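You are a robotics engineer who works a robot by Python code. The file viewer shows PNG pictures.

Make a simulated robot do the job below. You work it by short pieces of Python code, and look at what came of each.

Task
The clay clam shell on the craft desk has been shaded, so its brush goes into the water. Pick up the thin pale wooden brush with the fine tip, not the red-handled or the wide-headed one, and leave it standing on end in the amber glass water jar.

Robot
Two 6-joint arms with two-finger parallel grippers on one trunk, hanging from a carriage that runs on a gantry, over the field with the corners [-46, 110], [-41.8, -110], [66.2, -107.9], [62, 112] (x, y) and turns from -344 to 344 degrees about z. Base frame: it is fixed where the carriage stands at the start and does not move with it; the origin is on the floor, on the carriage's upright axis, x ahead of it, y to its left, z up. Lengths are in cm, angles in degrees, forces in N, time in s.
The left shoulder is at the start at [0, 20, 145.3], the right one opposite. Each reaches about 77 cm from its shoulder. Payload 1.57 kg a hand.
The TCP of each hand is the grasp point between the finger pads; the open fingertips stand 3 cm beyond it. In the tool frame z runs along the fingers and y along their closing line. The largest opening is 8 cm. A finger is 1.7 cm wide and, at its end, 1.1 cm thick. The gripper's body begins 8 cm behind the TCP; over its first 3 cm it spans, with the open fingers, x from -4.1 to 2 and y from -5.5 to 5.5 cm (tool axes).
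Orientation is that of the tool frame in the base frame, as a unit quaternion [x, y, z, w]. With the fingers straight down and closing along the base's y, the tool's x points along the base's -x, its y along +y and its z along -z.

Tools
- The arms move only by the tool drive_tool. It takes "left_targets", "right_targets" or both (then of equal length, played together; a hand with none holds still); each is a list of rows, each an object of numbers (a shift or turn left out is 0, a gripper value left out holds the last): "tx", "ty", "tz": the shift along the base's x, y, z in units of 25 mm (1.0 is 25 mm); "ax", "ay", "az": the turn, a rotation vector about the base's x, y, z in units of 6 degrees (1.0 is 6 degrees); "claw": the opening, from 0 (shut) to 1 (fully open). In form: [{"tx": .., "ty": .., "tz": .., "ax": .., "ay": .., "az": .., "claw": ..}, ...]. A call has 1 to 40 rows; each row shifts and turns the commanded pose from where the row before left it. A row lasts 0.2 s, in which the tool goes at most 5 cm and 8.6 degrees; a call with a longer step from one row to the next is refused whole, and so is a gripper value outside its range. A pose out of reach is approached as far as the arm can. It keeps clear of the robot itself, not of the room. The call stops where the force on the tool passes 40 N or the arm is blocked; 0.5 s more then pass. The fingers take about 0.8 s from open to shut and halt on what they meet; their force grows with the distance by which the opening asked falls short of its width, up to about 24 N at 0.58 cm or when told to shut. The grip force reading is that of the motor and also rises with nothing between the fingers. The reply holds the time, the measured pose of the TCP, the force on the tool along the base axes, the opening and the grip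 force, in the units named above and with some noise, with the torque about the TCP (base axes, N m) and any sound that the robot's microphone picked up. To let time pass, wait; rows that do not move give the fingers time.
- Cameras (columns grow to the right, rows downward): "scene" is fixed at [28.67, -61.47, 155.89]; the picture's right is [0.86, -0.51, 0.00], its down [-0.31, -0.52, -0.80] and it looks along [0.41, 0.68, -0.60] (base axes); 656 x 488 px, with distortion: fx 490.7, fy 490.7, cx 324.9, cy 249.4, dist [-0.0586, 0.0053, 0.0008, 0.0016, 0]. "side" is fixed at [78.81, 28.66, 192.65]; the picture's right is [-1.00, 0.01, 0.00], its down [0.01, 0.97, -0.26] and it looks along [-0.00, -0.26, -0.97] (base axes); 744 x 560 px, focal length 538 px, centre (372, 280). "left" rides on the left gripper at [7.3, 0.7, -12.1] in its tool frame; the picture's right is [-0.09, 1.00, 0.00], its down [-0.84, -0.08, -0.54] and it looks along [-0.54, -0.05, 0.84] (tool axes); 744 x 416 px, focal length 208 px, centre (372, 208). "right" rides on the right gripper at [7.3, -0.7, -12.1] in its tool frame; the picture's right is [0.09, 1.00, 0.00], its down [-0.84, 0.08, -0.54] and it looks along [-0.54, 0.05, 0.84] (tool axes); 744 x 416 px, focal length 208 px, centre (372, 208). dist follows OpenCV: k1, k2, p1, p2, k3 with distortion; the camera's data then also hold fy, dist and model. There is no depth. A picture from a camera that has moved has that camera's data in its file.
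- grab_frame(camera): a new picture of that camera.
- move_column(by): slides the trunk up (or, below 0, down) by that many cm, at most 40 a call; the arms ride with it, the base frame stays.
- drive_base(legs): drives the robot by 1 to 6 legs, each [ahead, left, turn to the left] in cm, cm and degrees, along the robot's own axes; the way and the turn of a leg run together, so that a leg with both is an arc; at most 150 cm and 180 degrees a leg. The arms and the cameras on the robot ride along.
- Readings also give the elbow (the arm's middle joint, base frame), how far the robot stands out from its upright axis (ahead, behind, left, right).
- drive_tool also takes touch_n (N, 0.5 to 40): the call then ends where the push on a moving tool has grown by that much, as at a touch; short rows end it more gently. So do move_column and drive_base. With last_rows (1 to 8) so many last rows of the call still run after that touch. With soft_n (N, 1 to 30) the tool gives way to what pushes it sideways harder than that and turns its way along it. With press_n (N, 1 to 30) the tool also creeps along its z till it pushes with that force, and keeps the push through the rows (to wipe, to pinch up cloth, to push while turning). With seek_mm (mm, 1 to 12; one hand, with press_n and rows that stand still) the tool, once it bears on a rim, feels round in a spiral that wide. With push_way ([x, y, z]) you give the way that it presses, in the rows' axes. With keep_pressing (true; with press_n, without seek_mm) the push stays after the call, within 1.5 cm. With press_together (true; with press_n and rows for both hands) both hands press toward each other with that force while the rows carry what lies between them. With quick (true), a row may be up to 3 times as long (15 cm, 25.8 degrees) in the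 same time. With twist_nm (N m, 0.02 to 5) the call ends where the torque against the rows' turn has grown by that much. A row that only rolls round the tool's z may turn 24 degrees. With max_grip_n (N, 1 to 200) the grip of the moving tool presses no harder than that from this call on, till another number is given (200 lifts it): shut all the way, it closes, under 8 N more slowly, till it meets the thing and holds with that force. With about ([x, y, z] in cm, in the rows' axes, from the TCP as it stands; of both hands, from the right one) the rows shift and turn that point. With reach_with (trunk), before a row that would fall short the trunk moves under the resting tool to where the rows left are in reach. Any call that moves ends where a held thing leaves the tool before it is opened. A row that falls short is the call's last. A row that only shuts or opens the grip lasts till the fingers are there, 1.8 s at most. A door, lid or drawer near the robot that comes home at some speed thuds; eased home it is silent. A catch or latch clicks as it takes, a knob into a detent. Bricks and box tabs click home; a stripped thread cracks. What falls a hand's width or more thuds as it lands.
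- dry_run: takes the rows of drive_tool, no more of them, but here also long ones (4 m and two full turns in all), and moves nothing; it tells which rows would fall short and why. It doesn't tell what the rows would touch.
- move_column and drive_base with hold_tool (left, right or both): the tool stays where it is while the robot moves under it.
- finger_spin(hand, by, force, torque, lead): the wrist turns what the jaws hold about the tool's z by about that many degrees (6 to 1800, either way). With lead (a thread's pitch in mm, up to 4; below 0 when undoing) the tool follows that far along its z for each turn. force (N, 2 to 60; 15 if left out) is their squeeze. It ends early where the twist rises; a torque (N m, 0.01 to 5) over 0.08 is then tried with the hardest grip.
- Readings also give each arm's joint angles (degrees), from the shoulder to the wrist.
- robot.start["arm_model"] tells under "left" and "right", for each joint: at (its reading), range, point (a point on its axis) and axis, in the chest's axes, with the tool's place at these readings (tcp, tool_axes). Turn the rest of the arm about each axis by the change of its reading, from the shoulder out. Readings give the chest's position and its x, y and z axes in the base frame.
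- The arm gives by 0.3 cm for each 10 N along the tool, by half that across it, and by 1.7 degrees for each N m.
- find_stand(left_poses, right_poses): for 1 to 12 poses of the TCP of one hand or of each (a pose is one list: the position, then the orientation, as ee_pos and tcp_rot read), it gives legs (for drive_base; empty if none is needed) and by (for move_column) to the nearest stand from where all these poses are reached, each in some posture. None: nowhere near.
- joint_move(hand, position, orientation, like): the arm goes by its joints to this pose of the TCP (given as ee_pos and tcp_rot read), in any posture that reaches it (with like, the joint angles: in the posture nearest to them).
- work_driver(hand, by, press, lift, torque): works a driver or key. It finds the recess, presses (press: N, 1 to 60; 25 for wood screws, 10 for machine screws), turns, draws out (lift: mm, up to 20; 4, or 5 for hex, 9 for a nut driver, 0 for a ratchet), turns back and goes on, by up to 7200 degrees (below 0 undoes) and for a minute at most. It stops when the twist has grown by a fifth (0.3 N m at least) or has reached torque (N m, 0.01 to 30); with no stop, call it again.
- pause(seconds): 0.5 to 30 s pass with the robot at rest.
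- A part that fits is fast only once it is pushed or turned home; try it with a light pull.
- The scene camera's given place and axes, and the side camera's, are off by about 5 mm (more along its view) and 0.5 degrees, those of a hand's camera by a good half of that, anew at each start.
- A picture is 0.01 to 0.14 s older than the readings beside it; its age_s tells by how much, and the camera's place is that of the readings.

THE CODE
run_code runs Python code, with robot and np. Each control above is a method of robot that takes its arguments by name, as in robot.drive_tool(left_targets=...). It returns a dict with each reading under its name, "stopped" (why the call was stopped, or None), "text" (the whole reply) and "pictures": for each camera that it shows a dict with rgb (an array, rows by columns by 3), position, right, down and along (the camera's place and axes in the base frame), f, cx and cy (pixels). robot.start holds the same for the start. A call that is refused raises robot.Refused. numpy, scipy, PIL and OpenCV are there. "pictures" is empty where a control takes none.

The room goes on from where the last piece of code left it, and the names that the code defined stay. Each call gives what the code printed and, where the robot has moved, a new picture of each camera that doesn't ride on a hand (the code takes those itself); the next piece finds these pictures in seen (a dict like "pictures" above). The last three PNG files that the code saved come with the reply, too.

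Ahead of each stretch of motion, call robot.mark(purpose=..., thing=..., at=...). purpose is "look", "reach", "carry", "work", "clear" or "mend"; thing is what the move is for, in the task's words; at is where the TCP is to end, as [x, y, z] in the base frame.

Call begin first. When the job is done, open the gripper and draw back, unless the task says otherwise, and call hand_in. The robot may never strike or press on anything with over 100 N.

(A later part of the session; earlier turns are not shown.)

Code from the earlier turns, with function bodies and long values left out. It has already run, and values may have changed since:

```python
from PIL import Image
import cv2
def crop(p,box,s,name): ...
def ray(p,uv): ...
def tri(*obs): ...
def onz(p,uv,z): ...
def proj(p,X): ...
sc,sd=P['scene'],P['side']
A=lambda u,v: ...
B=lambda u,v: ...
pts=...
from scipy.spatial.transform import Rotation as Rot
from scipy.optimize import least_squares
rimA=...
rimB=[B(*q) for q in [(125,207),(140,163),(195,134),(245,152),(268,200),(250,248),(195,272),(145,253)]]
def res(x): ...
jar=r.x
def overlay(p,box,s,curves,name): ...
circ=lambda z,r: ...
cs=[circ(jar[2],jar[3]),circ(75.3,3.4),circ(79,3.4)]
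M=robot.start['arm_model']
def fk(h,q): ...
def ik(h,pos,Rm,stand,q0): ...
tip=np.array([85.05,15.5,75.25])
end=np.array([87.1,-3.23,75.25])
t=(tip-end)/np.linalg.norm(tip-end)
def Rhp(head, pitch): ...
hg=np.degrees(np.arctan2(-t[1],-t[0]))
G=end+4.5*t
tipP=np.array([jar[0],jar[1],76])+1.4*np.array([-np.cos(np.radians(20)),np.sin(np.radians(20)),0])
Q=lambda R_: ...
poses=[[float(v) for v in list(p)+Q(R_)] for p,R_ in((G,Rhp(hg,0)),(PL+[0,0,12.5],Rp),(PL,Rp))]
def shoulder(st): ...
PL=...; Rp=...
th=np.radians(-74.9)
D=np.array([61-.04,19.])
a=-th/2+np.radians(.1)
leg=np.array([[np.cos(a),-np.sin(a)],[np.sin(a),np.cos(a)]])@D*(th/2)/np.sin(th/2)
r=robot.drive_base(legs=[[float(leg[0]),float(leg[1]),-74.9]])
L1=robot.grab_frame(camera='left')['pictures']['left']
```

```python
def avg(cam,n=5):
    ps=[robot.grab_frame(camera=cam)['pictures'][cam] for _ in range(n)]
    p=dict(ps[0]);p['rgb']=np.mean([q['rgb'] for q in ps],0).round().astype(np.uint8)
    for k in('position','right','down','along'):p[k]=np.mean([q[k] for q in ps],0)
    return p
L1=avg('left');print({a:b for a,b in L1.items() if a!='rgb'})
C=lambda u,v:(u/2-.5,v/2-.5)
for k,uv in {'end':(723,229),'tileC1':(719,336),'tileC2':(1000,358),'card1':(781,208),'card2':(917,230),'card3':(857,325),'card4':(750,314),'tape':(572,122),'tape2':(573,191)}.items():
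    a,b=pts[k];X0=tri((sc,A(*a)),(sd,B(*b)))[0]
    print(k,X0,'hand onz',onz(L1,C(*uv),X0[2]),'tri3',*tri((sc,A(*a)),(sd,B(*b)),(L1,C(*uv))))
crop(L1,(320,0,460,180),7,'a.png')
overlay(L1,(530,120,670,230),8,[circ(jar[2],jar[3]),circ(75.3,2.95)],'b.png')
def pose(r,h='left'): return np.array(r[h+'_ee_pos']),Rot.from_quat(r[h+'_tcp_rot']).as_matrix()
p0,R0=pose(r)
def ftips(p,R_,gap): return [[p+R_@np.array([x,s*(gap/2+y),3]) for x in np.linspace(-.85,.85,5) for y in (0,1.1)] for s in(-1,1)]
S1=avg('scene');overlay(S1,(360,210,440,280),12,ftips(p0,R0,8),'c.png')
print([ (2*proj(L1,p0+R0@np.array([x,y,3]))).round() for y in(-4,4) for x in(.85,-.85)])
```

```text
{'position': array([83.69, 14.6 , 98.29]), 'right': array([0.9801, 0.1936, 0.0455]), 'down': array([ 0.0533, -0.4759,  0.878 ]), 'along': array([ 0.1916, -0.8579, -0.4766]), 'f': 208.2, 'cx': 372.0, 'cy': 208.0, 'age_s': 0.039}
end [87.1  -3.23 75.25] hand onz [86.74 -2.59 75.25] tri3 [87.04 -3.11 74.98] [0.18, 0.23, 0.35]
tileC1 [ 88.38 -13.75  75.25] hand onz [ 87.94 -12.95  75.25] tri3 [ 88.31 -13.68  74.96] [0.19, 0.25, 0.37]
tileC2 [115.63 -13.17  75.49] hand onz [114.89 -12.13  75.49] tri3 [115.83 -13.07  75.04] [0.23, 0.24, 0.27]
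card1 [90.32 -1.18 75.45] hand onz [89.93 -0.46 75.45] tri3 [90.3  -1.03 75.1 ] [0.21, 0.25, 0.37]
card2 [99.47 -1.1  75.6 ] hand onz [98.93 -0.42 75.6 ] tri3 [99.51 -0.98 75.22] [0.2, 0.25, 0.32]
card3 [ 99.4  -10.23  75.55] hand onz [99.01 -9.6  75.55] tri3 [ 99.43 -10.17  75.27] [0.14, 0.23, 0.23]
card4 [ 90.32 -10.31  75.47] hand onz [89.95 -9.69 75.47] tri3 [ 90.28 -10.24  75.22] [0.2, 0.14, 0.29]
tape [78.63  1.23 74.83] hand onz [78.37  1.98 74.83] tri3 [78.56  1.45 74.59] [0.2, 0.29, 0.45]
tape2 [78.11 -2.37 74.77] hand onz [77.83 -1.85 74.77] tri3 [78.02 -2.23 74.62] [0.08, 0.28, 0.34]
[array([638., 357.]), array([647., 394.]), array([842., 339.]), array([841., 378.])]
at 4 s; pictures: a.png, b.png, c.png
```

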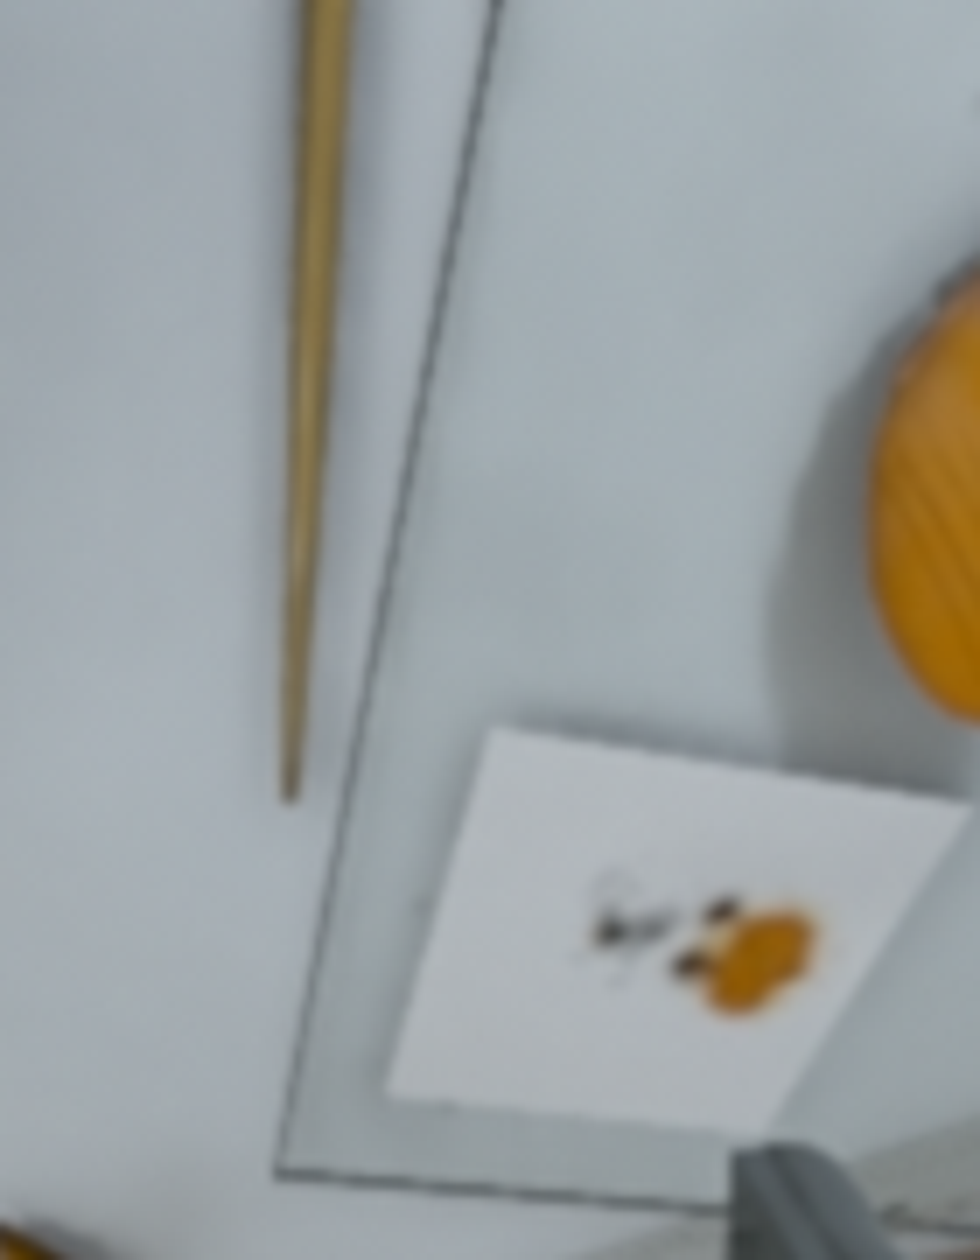

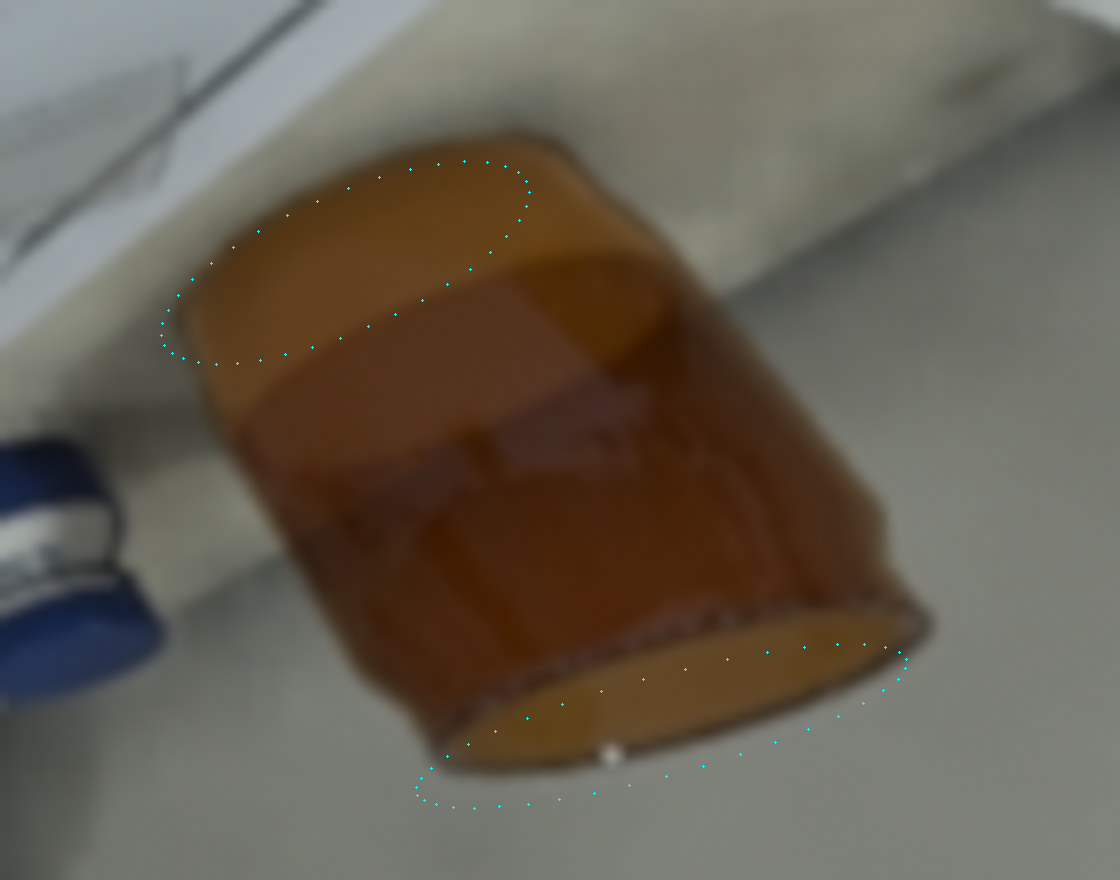

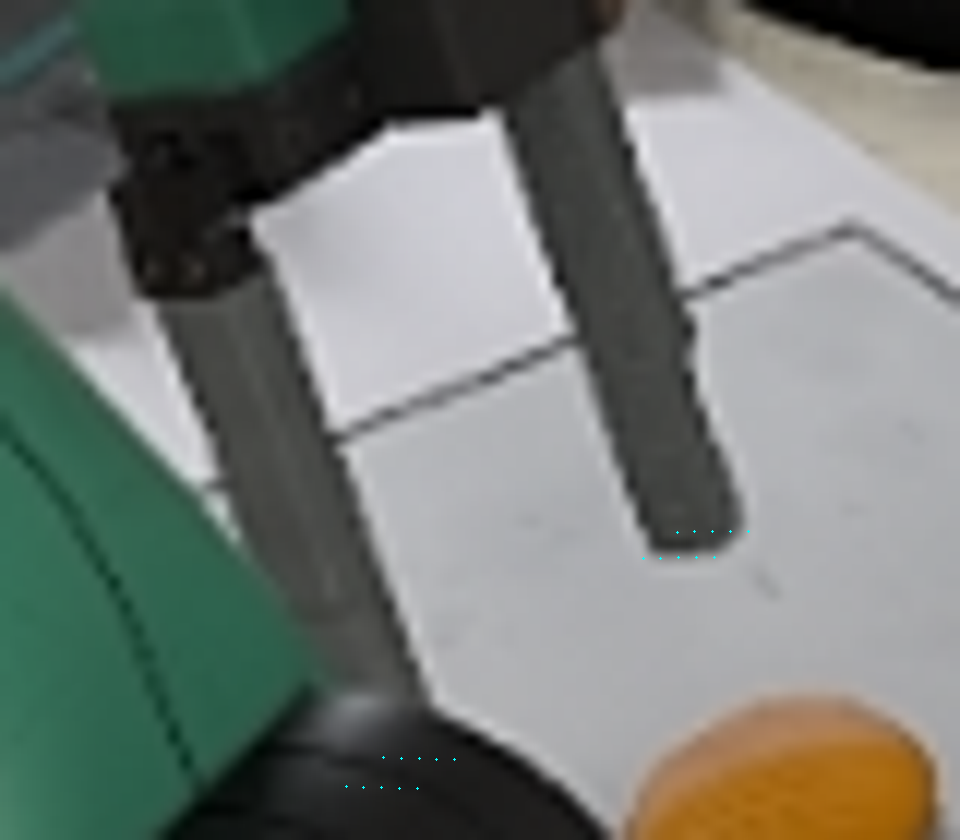

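```python
def adj(p,d):
    q=dict(p);Rc=np.c_[p['right'],p['down'],p['along']]
    q['position']=p['position']+Rc@d[:3];Rn=Rc@Rot.from_rotvec(np.radians(d[3:6])).as_matrix()
    q['right'],q['down'],q['along']=Rn.T;return q
D7=lambda u,v:(320+u/7-.5,v/7-.5)
obs={k:[('sc',sc,A(*a)),('sd',sd,B(*b))] for k,(a,b) in pts.items() if k not in('rim','blue','stick0')}
for k,uv in {'end':D7(289,803),'tileC1':D7(277,1172),'tileC2':C(1000,358),'card1':D7(491,726),'card2':C(917,230),'card4':D7(386,1094),'tape':C(572,122),'tape2':C(573,191)}.items(): obs[k].append(('L',L1,uv))
E8=lambda u,v:(530+u/8-.5,120+v/8-.5)
rimobs=[('sc',sc,u) for u in rimA]+[('sd',sd,u) for u in rimB]+[('L',L1,E8(*u)) for u in[(436,757),(500,770),(650,752),(800,703),(930,625),(880,598),(750,610),(600,650),(490,705)]]
known=[('L',L1,D7(731,1152),p0+R0@[.85,4.01,3],1.5),('L',L1,C(637,348),p0+R0@[.85,-4.01,3],1.5),('sc',sc,(360+695/12-.5,210+542/12-.5),p0+R0@[0,4.5,3],.7)]
def bundle():
    ks=list(obs);X0=np.array([tri(*[(p,uv) for _,p,uv in obs[k]])[0] for k in ks])
    ix={'sc':0,'sd':6,'L':12};sig=np.r_[[.4,.4,.7,.4,.4,.4]*2,[.25,.25,.3,.35,.35,.35]]
    an=np.linspace(0,2*np.pi,721)
    def f(x):
        cam=lambda n,p:adj(p,x[ix[n]:ix[n]+6]);out=list(x[:18]/sig);J=x[18:22];X=x[22:].reshape(-1,3)
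        for k,Xk in zip(ks,X):
            for n,p,uv in obs[k]: out+=list((proj(cam(n,p),Xk)-uv)/.5)
        for n,p,uv,Xk,s in known: out+=list((proj(cam(n,p),Xk)-uv)/s)
        for n,p,uv in rimobs:
            o,d=ray(cam(n,p),uv);q=o+d*(J[2]-o[2])/d[2];e=q[:2]-J[:2];nn=e/np.linalg.norm(e)
            out.append((np.linalg.norm(e)-J[3])*abs(d[2])/np.hypot(d[2],d[:2]@nn)/.12)
        return np.array(out)
    s=least_squares(f,np.r_[np.zeros(18),jar,X0.ravel()],loss='soft_l1')
    sdv=np.sqrt(np.diag(np.linalg.inv(s.jac.T@s.jac)))
    print(s.x[:18].reshape(3,6).round(2),'rms',np.sqrt(np.mean(s.fun**2)).round(2));print('jar',s.x[18:22].round(2),sdv[18:25].round(2))
    W=dict(zip(ks,s.x[22:].reshape(-1,3)));print({k:v.round(2).tolist() for k,v in W.items()})
    return {n:s.x[i:i+6] for n,i in ix.items()},s.x[18:22],W
cal,J,W=bundle()
La=adj(L1,cal['L'])
for a,b in [((328,10),(497,10)),((319,200),(463,200)),((312,400),(426,400)),((301,600),(387,600))]: print(onz(La,D7(*a),W['end'][2]),onz(La,D7(*b),W['tileC1'][2]))
def rows_from(path,p,R_):
    rows=[]
    for q,Rq,c in path:
        d=(q-p)/2.5;w=np.degrees(Rot.from_matrix(Rq@R_.T).as_rotvec())/6
        row=dict(zip(('tx','ty','tz','ax','ay','az'),map(float,np.r_[d,w])))
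        if c is not None: row['claw']=float(c)
        rows.append(row);p,R_=q,Rq
    return rows
ss=lambda s:np.clip(s,0,1)**2*(3-2*np.clip(s,0,1))
def line(p,R_,q,Rq,n,c0=None,c1=None):
    w=Rot.from_matrix(Rq@R_.T).as_rotvec()
    return [(p+(q-p)*ss(i/n),Rot.from_rotvec(w*ss(i/n)).as_matrix()@R_,None if c1 is None else c0+(c1-c0)*min(1,i/(n-2))) for i in range(1,n+1)]
t=W['tip']-W['end'];t[2]=0;print(np.linalg.norm(t));t/=np.linalg.norm(t);hg=np.degrees(np.arctan2(-t[1],-t[0]))
g=W['end']+6.1*t;print(g,hg)
st=(60.85,19.37,-74.35,145.4)
Rpre=Rhp(hg,9);pre=g+[0,0,1.8]-3*Rpre[:,2]
path=line(p0,R0,pre,Rpre,8,1,.16)
for q,Rq,c in path:print(q.round(1),*ik('left',q,Rq,st,[0,0,0,70,0,-40,0]))
for pit in(0,2,3,4):print(pit,*ik('left',g+[0,0,-.2]-3*Rhp(hg,pit)[:,2],Rhp(hg,pit),st,[0,0,0,70,0,-40,0]))
print(robot.dry_run(left_targets=rows_from(path+[(g+[0,0,2.8],Rhp(hg,0),None)],p0,R0))['text'])
```

```text
[[ 0.01 -0.    0.19 -0.03 -0.05  0.26]
 [ 0.15  0.07 -0.24  0.    0.11 -0.17]
 [-0.01  0.32  0.36 -0.06 -0.11 -0.  ]] rms 0.49
jar [122.27  -4.28  85.81   3.06] [0.24 0.21 0.22 0.04 0.17 0.19 0.29]
{'tip': [84.76, 15.54, 75.17], 'end': [86.77, -3.21, 75.25], 'ferr': [85.33, 10.16, 75.08], 'tileC1': [88.05, -13.69, 75.11], 'tileC2': [115.41, -13.12, 75.21], 'card1': [90.0, -1.12, 75.31], 'card2': [99.14, -1.09, 75.48], 'card3': [99.13, -10.18, 75.37], 'card4': [90.02, -10.27, 75.38], 'tape': [78.35, 1.34, 74.71], 'tape2': [77.83, -2.37, 74.82]}
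[85.66  7.42 75.25] [87.65  7.74 75.11]
[85.85  5.62 75.25] [87.7   5.9  75.11]
[86.13  3.33 75.25] [87.76  3.55 75.11]
[86.41  0.48 75.25] [87.79  0.62 75.11]
18.86561884932586
[86.11864134  2.85106213 75.24843847] -83.87715713260691
[86.3  2.6 90.8] [ -0.  -26.4   0.  109.4   0.  -55.   -0.4] 0.06
[86.2  2.7 89.5] [  0.5 -24.9   0.  106.1   0.7 -55.   -2.3] 0.21
[86.2  2.8 87.7] [  1.1 -22.6   0.  101.    1.4 -55.   -4.7] 0.39
[86.2  2.9 85.6] [  1.4 -19.6   0.   94.8   1.9 -55.   -7. ] 0.54
[86.1  3.1 83.6] [  1.7 -16.2   0.   87.9   2.1 -55.   -9.1] 0.62
[86.1  3.2 81.8] [  1.7 -12.8   0.   81.1   2.2 -55.  -10.8] 0.58
[86.1  3.3 80.5] [  1.7 -10.1   0.   75.9   2.1 -55.  -11.9] 0.48
[86.1  3.3 80. ] [  1.7  -9.    0.   73.7   2.1 -55.  -12.3] 0.42
0 [ -0.2   1.8   0.   55.    0.  -55.   -9.3] 1.17
2 [  0.2  -0.4   0.   58.8   0.4 -55.   -9.9] 0.77
3 [  0.3  -1.4   0.   60.4   0.6 -55.  -10.2] 0.56
4 [  0.6  -2.2   0.   61.8   0.9 -55.  -10.6] 0.34
left hand would fall short: row 3, 4, 5, 6, 7, 8, 9 (row 3: joint 5 at its end (1 is at the shoulder); short by 1.6 cm and 4.0 degrees; no clear posture reaches the last pose from here; it does with the tool turned by [-9.0, -12.0, 0.0] degrees about the base axes; with reach_with the robot looks for a place from which the rows are in reach)
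at 4 s; pictures: scene, side
```

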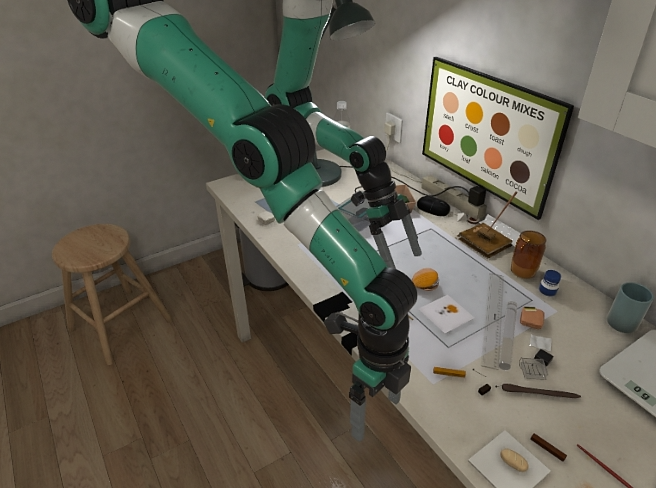

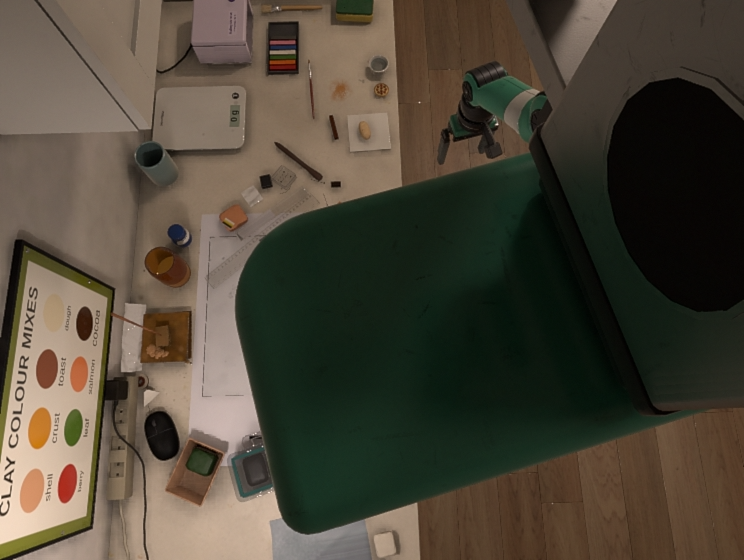

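```python
st=(60.85,19.37,-74.35,147.6)
for pit in(0,1,2,3):
    print(pit,[ik('left',g+[0,0,dz]-3*Rhp(hg,pit)[:,2],Rhp(hg,pit),st,[0,0,0,70,0,-40,0]) for dz in(-.5,-.2,.5)])
def minpitch(f,hd,lim=-54):
    for pit in np.arange(0,60,.5):
        q,e=ik('left',f-3*Rhp(hd,pit)[:,2],Rhp(hd,pit),st,[0,0,0,70,0,-40,0])
        if e<.02 and q[5]>lim:return pit
print([(dz,minpitch(g+[0,0,dz],hg)) for dz in(-.3,0,.5,1,1.5,2,3,5,8,11,13)])
```

```text
0 [(array([ -0.2,   6.7,   0. ,  43.4,   0. , -50.1,  -9.3]), 0.0), (array([ -0.2,   5.8,   0. ,  45.6,   0. , -51.5,  -9.3]), 0.0), (array([ -0.2,   4.2,   0. ,  50.3,   0. , -54.5,  -9.3]), 0.0)]
1 [(array([ -0. ,   5.6,   0. ,  44.9,   0.2, -49.5,  -9.6]), 0.0), (array([ -0. ,   4.8,   0. ,  47.1,   0.2, -50.9,  -9.6]), 0.0), (array([ -0. ,   3.2,   0. ,  51.6,   0.2, -53.8,  -9.6]), 0.0)]
2 [(array([  0.2,   4.5,   0. ,  46.3,   0.5, -48.9, -10. ]), 0.0), (array([  0.2,   3.8,   0. ,  48.4,   0.4, -50.2, -10. ]), 0.0), (array([  0.2,   2.2,   0. ,  52.8,   0.4, -53. ,  -9.9]), 0.0)]
3 [(array([  0.4,   3.5,   0. ,  47.6,   0.7, -48.2, -10.3]), 0.0), (array([  0.4,   2.8,   0. ,  49.6,   0.7, -49.4, -10.3]), 0.0), (array([  0.4,   1.3,   0. ,  53.9,   0.7, -52.2, -10.3]), 0.0)]
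[(-0.3, np.float64(0.0)), (0, np.float64(0.0)), (0.5, np.float64(1.0)), (1, np.float64(3.5)), (1.5, np.float64(5.0)), (2, np.float64(6.5)), (3, np.float64(9.5)), (5, np.float64(13.5)), (8, np.float64(19.0)), (11, np.float64(23.5)), (13, np.float64(26.5))]
at 4 s; pictures: none, as the robot has not moved
```

```python
Rpre=Rhp(hg,5.5);pre=g+[-.1,0,1.3]-3*Rpre[:,2]
robot.mark(purpose='reach',thing='thin pale wooden brush',at=[float(v) for v in g+[-.1,0,2.8]])
r=robot.move_column(by=2.2,hold_tool='left');print(r['stopped'],r['chest position'])
p1,R1=pose(r);w=Rot.from_matrix(Rpre@R1.T).as_rotvec();n=9
path=[(p1+(pre-p1)*ss(i/n),Rot.from_rotvec(w*ss(i/n)**1.35).as_matrix()@R1,max(.16,1-.84*i/6)) for i in range(1,n+1)]
print([ik('left',q,Rq,st,[0,0,0,70,0,-40,0])[0][5] for q,Rq,c in path])
rows=rows_from(path,p1,R1);d=robot.dry_run(left_targets=rows)['text'];print(d)
if 'would fall short' not in d:
    r=robot.drive_tool(left_targets=rows);print(r['text'],pre)
    L2=avg('left');crop(L2,(0,0,744,416),2,'a.png');crop(L2,(320,110,440,250),8,'b.png')
```

```text
None [60.81, 19.41, 147.36]
[np.float64(-49.5), np.float64(-48.9), np.float64(-49.1), np.float64(-50.0), np.float64(-51.3), np.float64(-52.4), np.float64(-52.9), np.float64(-52.8), np.float64(-52.7)]
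every row is in reach
time_s: 7.2
left_ee_pos: [85.98, 3.06, 79.54]
left_tcp_rot: [0.667, 0.743, -0.034, 0.035]
left_force: [0.5, 0.1, -0.6]
left_moment: [0.02, -0.01, -0.02]
left_finger_gap: 1.28
left_grasp_force: 0.0
left_joint angles: [1.0, -2.7, 0.0, 61.1, 1.6, -52.9, -11.3]
left_elbow: [80.51, 22.74, 116.98]
right_ee_pos: [58.85, -26.39, 93.43]
right_tcp_rot: [0.605, 0.796, -0.002, 0.003]
right_force: [-0.8, 0.2, 0.2]
right_moment: [0.0, -0.03, -0.03]
right_finger_gap: 7.97
right_grasp_force: 0.1
right_joint angles: [-7.4, 52.9, 0.0, 2.8, 0.0, -55.3, 7.4]
right_elbow: [51.84, -10.2, 131.8]
left joints allow a turn about the tool's z of: [160.0, -180.0]
trunk travel left (down, up): [-63.5, 0.1]
robot x, y, heading: [60.86, 19.38, -74.4]
stands out: [47.5, 9.4, 26.4, 27.0]
chest position: [60.81, 19.41, 147.36]
chest axes: [[0.2695, -0.963, 0.0], [0.963, 0.2695, 0.0], [0.0, 0.0, 1.0]] [85.98797247  3.13695913 79.53462707]
at 7 s; pictures: scene, side, a.png, b.png
```

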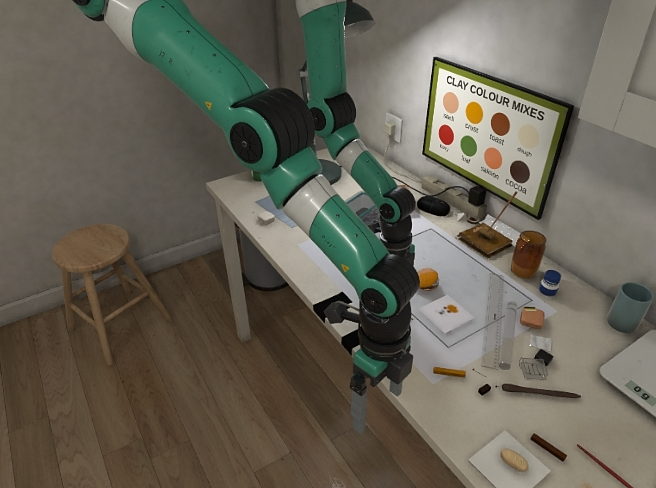

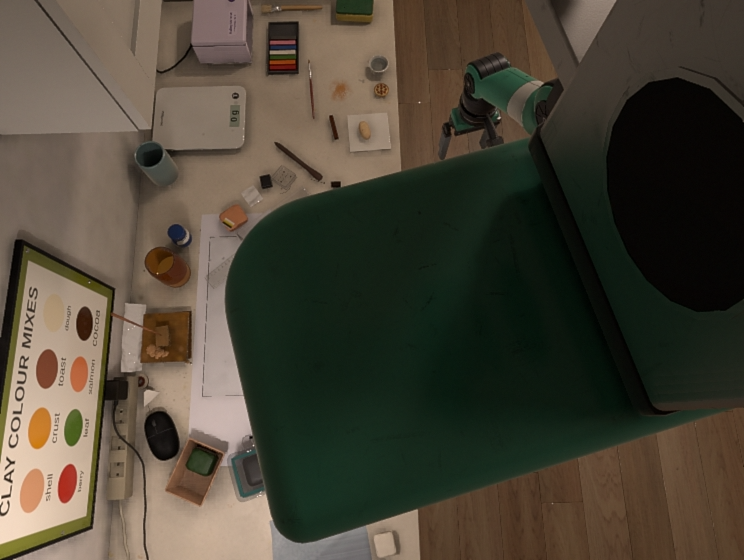

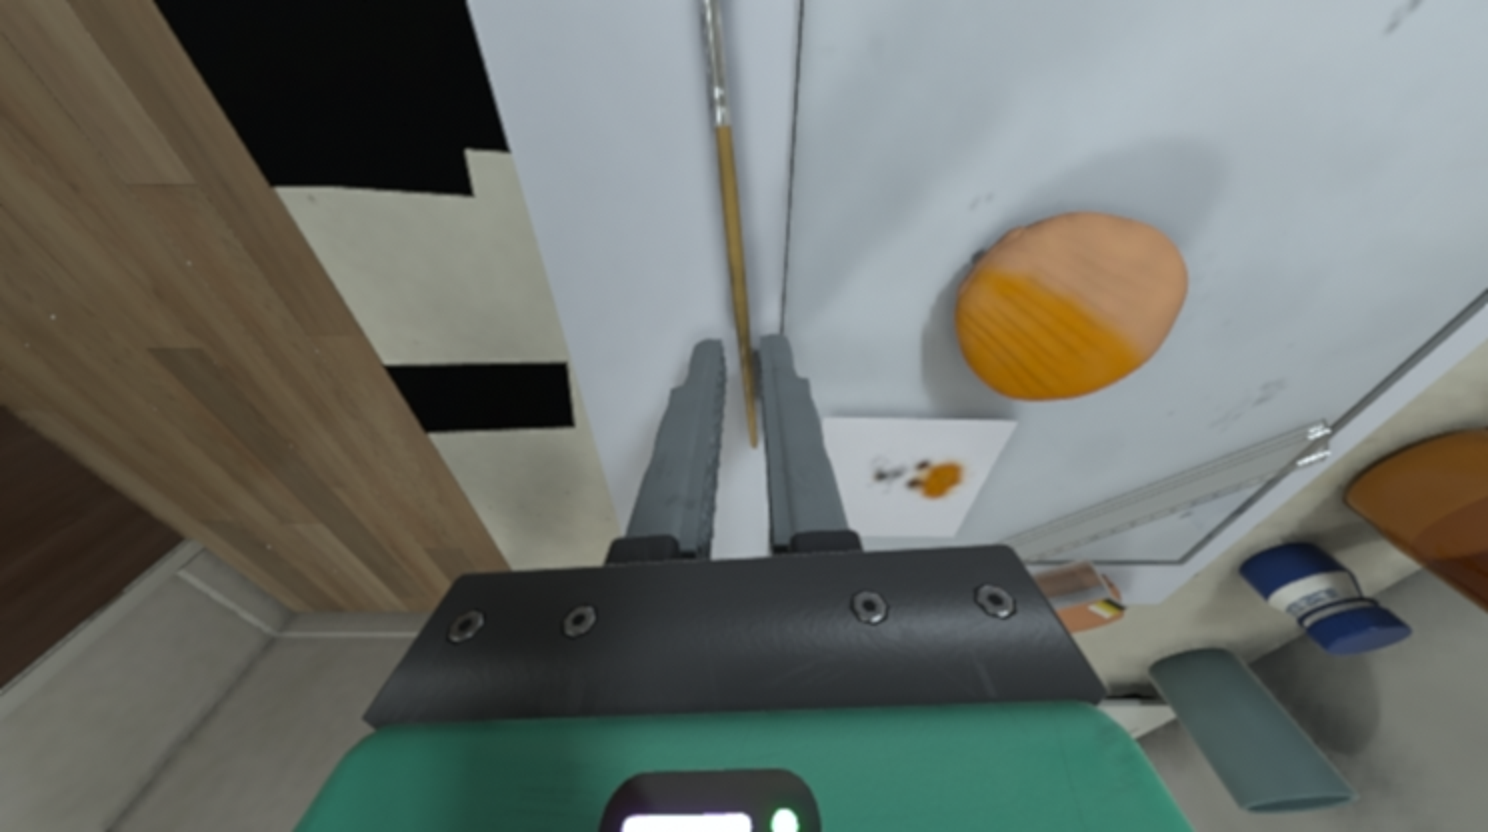

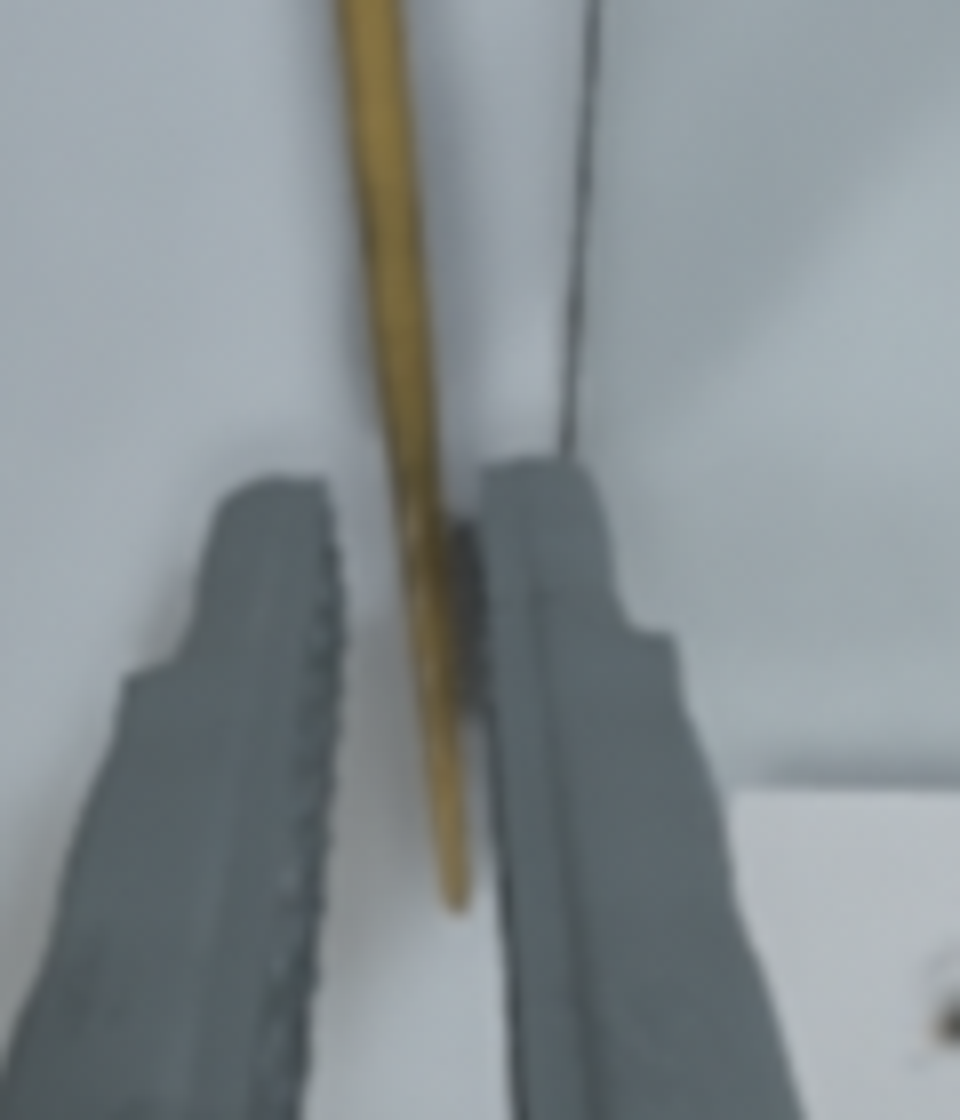

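```python
p2,R2=pose(r);F8=lambda u,v:(320+u/8-.5,110+v/8-.5)
for k,uv in {'end':F8(458,912),'ferr':C(723,126),'tileC2':C(1183,562),'card2':C(1017,421),'tape':C(567,363),'tape2':C(574,427)}.items(): obs[k].append(('L',L2,uv))
known+=[('L',L2,F8(404,471),p2+R2@[.85,0,3],1.)]
cal,J,W=bundle();Lb=adj(L2,cal['L']);La=adj(L1,cal['L'])
for k in('end','tileC2','card2','tape','tape2'):print(k,tri(*[(adj(p,cal['L']),uv) for n,p,uv in obs[k] if n=='L']))
print('finger mid',proj(Lb,p2+R2@[.85,0,3]),F8(404,471))
for a in[C(723,126),F8(371,10),F8(389,200),F8(409,400),F8(458,900)]:print('brush in tool',(R2.T@(onz(Lb,a,W['end'][2])-p2)).round(2))
for a in[F8(594,10),F8(582,200),F8(568,440)]:print('plate in tool',(R2.T@(onz(Lb,a,W['tileC1'][2])-p2)).round(2))
```

```text
[[-0.02 -0.04  0.28  0.03 -0.08  0.43]
 [ 0.14  0.08 -0.37 -0.04  0.16 -0.21]
 [ 0.04  0.52  0.18  0.24 -0.25 -0.24]] rms 0.53
jar [122.23  -4.17  85.77   3.06] [0.23 0.2  0.19 0.04 0.14 0.14 0.26]
{'tip': [84.66, 15.67, 75.31], 'end': [86.67, -3.09, 75.34], 'ferr': [85.29, 10.27, 75.18], 'tileC1': [87.94, -13.56, 75.19], 'tileC2': [115.36, -12.97, 75.16], 'card1': [89.91, -0.99, 75.41], 'card2': [99.05, -0.96, 75.53], 'card3': [99.04, -10.05, 75.41], 'card4': [89.92, -10.14, 75.46], 'tape': [78.21, 1.48, 74.9], 'tape2': [77.69, -2.22, 74.97]}
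end (array([86.68, -3.23, 75.18]), [0.0, 0.0])
tileC2 (array([115.34, -12.95,  75.17]), [0.02, 0.02])
card2 (array([99.06, -0.97, 75.52]), [0.0, 0.0])
tape (array([78.26,  1.57, 75.04]), [0.01, 0.01])
tape2 (array([77.71, -2.17, 75.04]), [0.05, 0.05])
finger mid [369.73326689 169.02058006] (370.0, 168.375)
brush in tool [7.63 0.11 3.47]
brush in tool [4.86 0.11 3.74]
brush in tool [3.21 0.1  3.91]
brush in tool [1.21 0.09 4.1 ]
brush in tool [-5.54  0.06  4.76]
plate in tool [4.67 2.06 3.91]
plate in tool [3.01 1.9  4.07]
plate in tool [0.56 1.68 4.31]
at 7 s; pictures: none, as the robot has not moved
```

```python
Rg=Rhp(hg,.5);f=p2+3*R2[:,2]-.16*R2[:,1];f[2]=75.06;pg=f-3*Rg[:,2]
w=Rot.from_matrix(Rg@R2.T).as_rotvec()
path=[(p2+(pg-p2)*s,Rot.from_rotvec(w*s).as_matrix()@R2,None) for s in(.25,.52,.75,.9,1,1,1)]
robot.mark(purpose='reach',thing='thin pale wooden brush',at=[float(v) for v in pg])
r=robot.drive_tool(left_targets=rows_from(path,p2,R2),touch_n=4);print(r['text'],pg)
L3=avg('left');crop(L3,(320,110,440,250),8,'b.png')
```

```text
time_s: 8.7
left_ee_pos: [85.86, 3.05, 78.4]
left_tcp_rot: [0.667, 0.745, -0.007, 0.011]
left_force: [-0.2, -0.6, 1.3]
left_moment: [0.04, -0.01, 0.04]
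left_finger_gap: 1.28
left_grasp_force: 0.1
left_joint angles: [-0.8, 2.7, 0.0, 51.5, 0.0, -52.7, -8.6]
left_elbow: [81.54, 19.9, 117.3]
right_ee_pos: [58.84, -26.38, 93.42]
right_tcp_rot: [0.605, 0.796, -0.002, 0.003]
right_force: [-0.3, 0.6, -0.3]
right_moment: [0.04, -0.02, -0.01]
right_finger_gap: 7.97
right_grasp_force: 0.1
right_joint angles: [-7.4, 52.8, 0.0, 2.8, 0.0, -55.3, 7.4]
right_elbow: [51.84, -10.2, 131.8]
left joints allow a turn about the tool's z of: [160.0, -180.0]
trunk travel left (down, up): [-63.4, 0.2]
robot x, y, heading: [60.86, 19.38, -74.4]
stands out: [47.5, 9.4, 26.4, 27.0]
chest position: [60.81, 19.41, 147.36]
chest axes: [[0.2695, -0.963, 0.0], [0.963, 0.2695, 0.0], [0.0, 0.0, 1.0]]
stopped in row 5 (left hand): the force on the tool changed by as much as was asked; the commanded pose now lies on the row's line, as far along as the tool got [85.83810822  2.77702119 78.05988577]
at 9 s; pictures: scene, side, b.png
```

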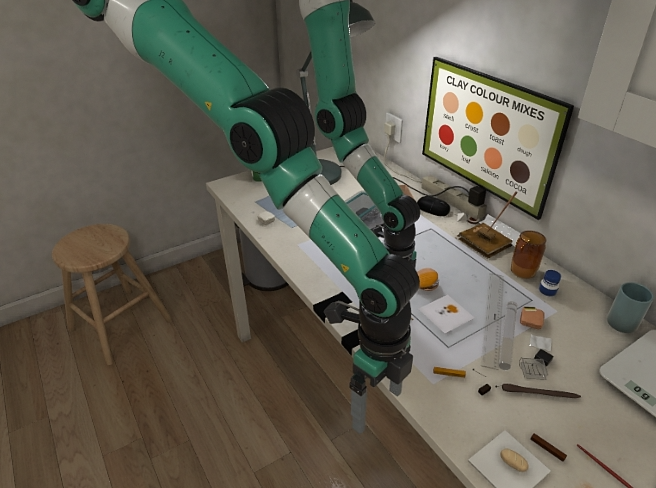

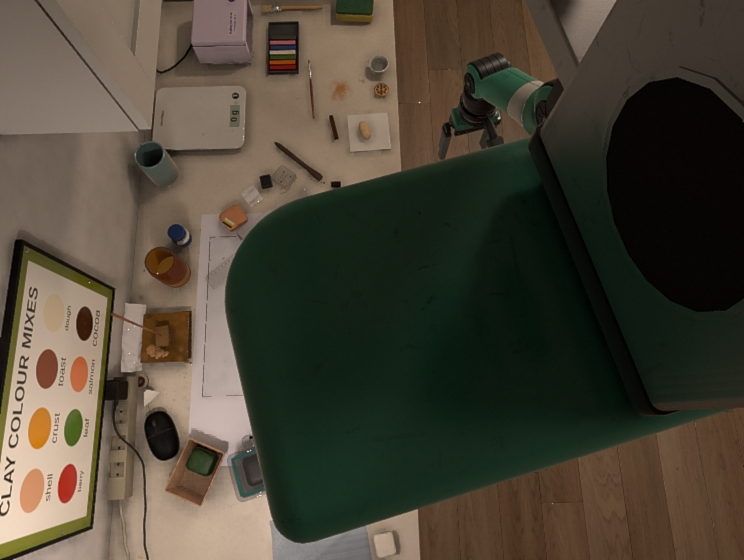

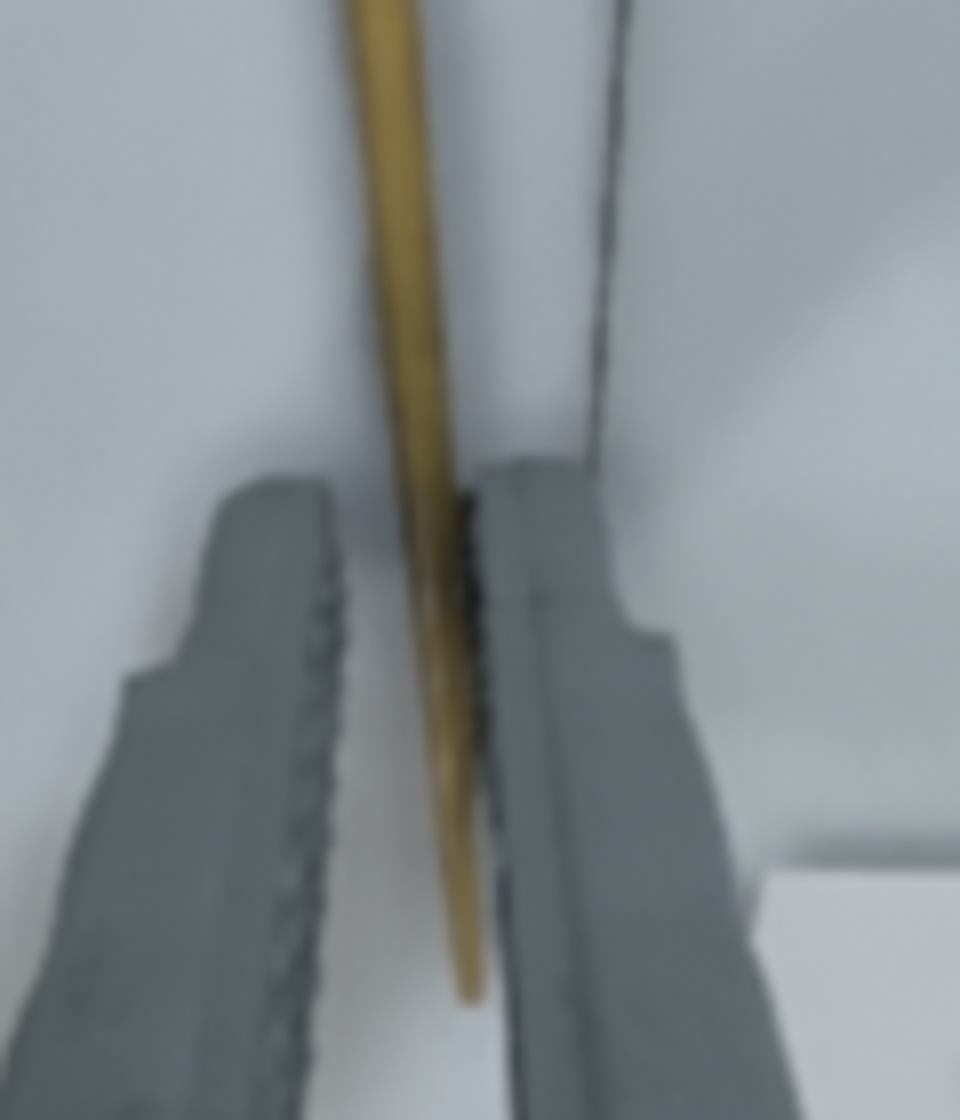

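```python
p3,R3=pose(r);side=-.35*R3[:,1];side[2]=0
pg=p3+side;pg[2]=78.06
w=Rot.from_matrix(Rg@R3.T).as_rotvec();Rw=lambda s:Rot.from_rotvec(w*s).as_matrix()@R3
dz=np.array([0,0,pg[2]-p3[2]])
path=[(p3+side*.6+[0,0,.05],R3,None),(p3+side+[0,0,.03],R3,None),(p3+side+dz*.3,Rw(.3),None),(p3+side+dz*.7,Rw(.7),None),(pg,Rg,None),(pg,Rg,None),(pg,Rg,None)]
robot.mark(purpose='reach',thing='thin pale wooden brush',at=[float(v) for v in pg])
r=robot.drive_tool(left_targets=rows_from(path,p3,R3),touch_n=4);print(r['text'],pg)
L3=avg('left');crop(L3,(320,110,440,250),8,'b.png')
```

```text
time_s: 10.6
left_ee_pos: [85.45, 3.07, 78.11]
left_tcp_rot: [0.671, 0.741, -0.001, 0.002]
left_force: [0.6, -0.2, 0.4]
left_mean force: [0.41, 0.14, 1.34]
left_moment: [0.02, 0.06, 0.01]
left_finger_gap: 1.28
left_grasp_force: 0.1
left_joint angles: [-1.6, 4.5, 0.0, 48.0, -0.1, -52.4, -8.2]
left_elbow: [81.56, 19.27, 117.81]
right_ee_pos: [58.85, -26.38, 93.42]
right_tcp_rot: [0.605, 0.796, -0.002, 0.003]
right_force: [0.2, 0.1, 0.7]
right_mean force: [0.37, -0.31, 0.01]
right_moment: [-0.02, -0.01, 0.0]
right_finger_gap: 7.97
right_grasp_force: 0.0
right_joint angles: [-7.4, 52.8, 0.0, 2.8, 0.0, -55.3, 7.4]
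right_elbow: [51.84, -10.2, 131.8]
left joints allow a turn about the tool's z of: [160.0, -180.0]
trunk travel left (down, up): [-63.4, 0.2]
robot x, y, heading: [60.86, 19.38, -74.4]
stands out: [47.5, 9.4, 26.4, 27.0]
chest position: [60.81, 19.41, 147.36]
chest axes: [[0.2695, -0.963, 0.0], [0.963, 0.2695, 0.0], [0.0, 0.0, 1.0]]
stopped in row 7 (left hand): the force on the tool changed by as much as was asked; the commanded pose now lies on the row's line, as far along as the tool got [85.51213482  3.01143044 78.06      ]
at 11 s; pictures: scene, side, b.png
```

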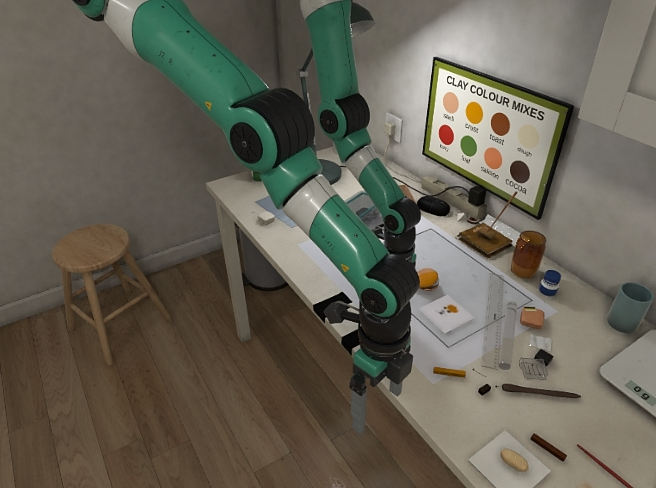

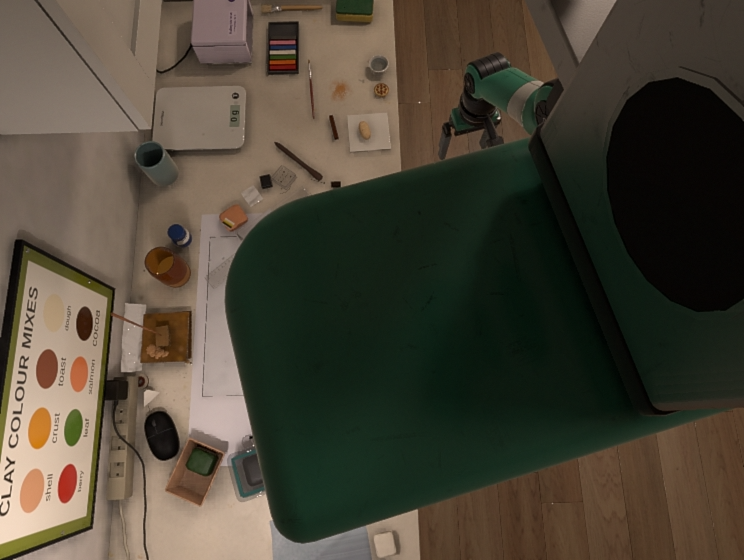

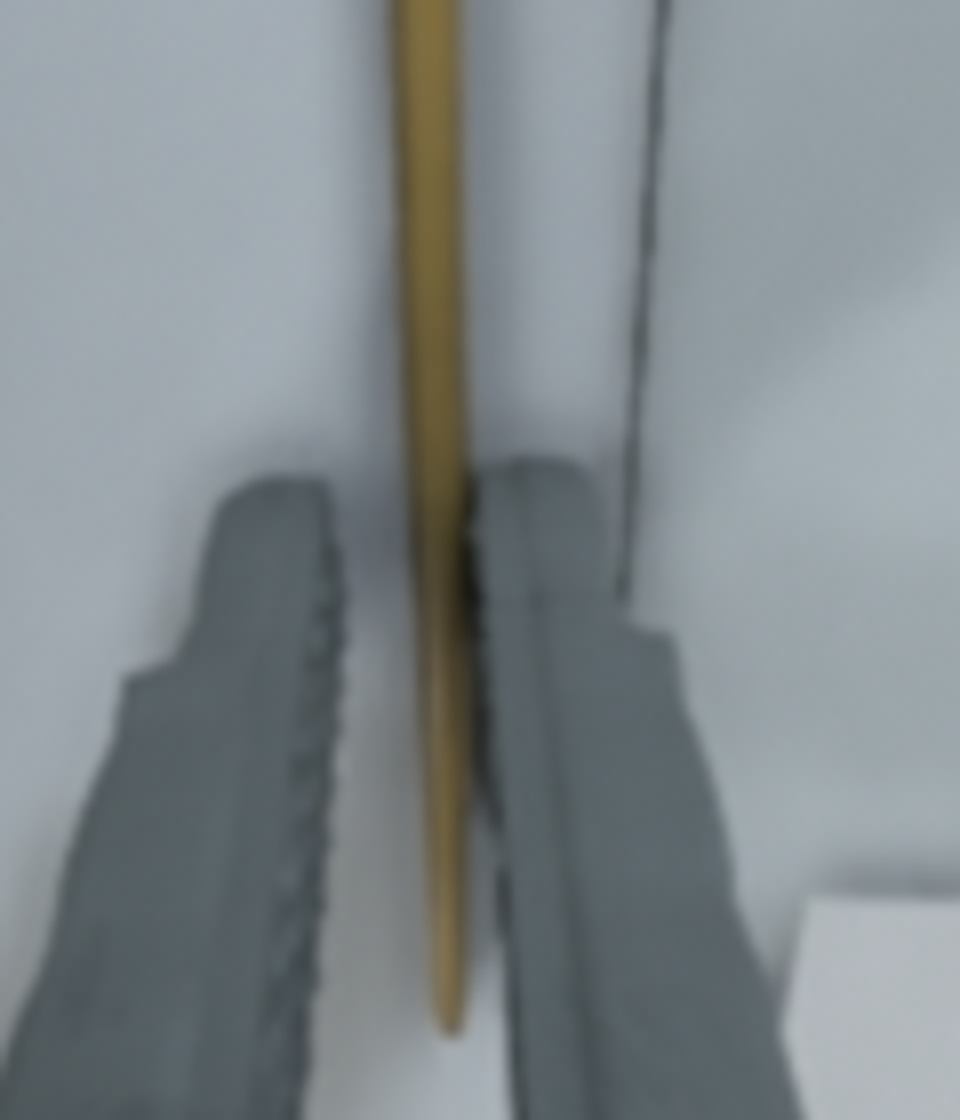

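```python
robot.mark(purpose='reach',thing='thin pale wooden brush',at=r['left_ee_pos'])
r=robot.drive_tool(left_targets=[{'claw':0}]);print(r['text'])
L4=avg('left');crop(L4,(300,0,450,250),5,'b.png')
p4,R4=pose(r);Lc=adj(L4,cal['L'])
```

```text
time_s: 11.5
left_ee_pos: [85.45, 3.07, 78.12]
left_tcp_rot: [0.671, 0.741, -0.001, 0.002]
left_force: [1.0, -0.1, 0.1]
left_mean force: [0.07, 0.03, 0.1]
left_moment: [-0.02, 0.01, 0.01]
left_finger_gap: 0.47
left_grasp_force: 24.2
left_joint angles: [-1.6, 4.5, 0.0, 48.0, -0.1, -52.4, -8.2]
left_elbow: [81.56, 19.27, 117.81]
right_ee_pos: [58.85, -26.38, 93.43]
right_tcp_rot: [0.605, 0.796, -0.002, 0.003]
right_force: [-0.7, 0.7, -0.2]
right_mean force: [-0.3, -0.03, -0.05]
right_moment: [-0.02, 0.04, 0.02]
right_finger_gap: 7.97
right_grasp_force: 0.0
right_joint angles: [-7.4, 52.8, 0.0, 2.8, 0.0, -55.3, 7.4]
right_elbow: [51.84, -10.2, 131.8]
left joints allow a turn about the tool's z of: [160.0, -180.0]
trunk travel left (down, up): [-63.4, 0.2]
robot x, y, heading: [60.86, 19.38, -74.4]
stands out: [47.5, 9.4, 26.4, 27.0]
chest position: [60.81, 19.41, 147.36]
chest axes: [[0.2695, -0.963, 0.0], [0.963, 0.2695, 0.0], [0.0, 0.0, 1.0]]
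at 12 s; pictures: scene, side, b.png
```

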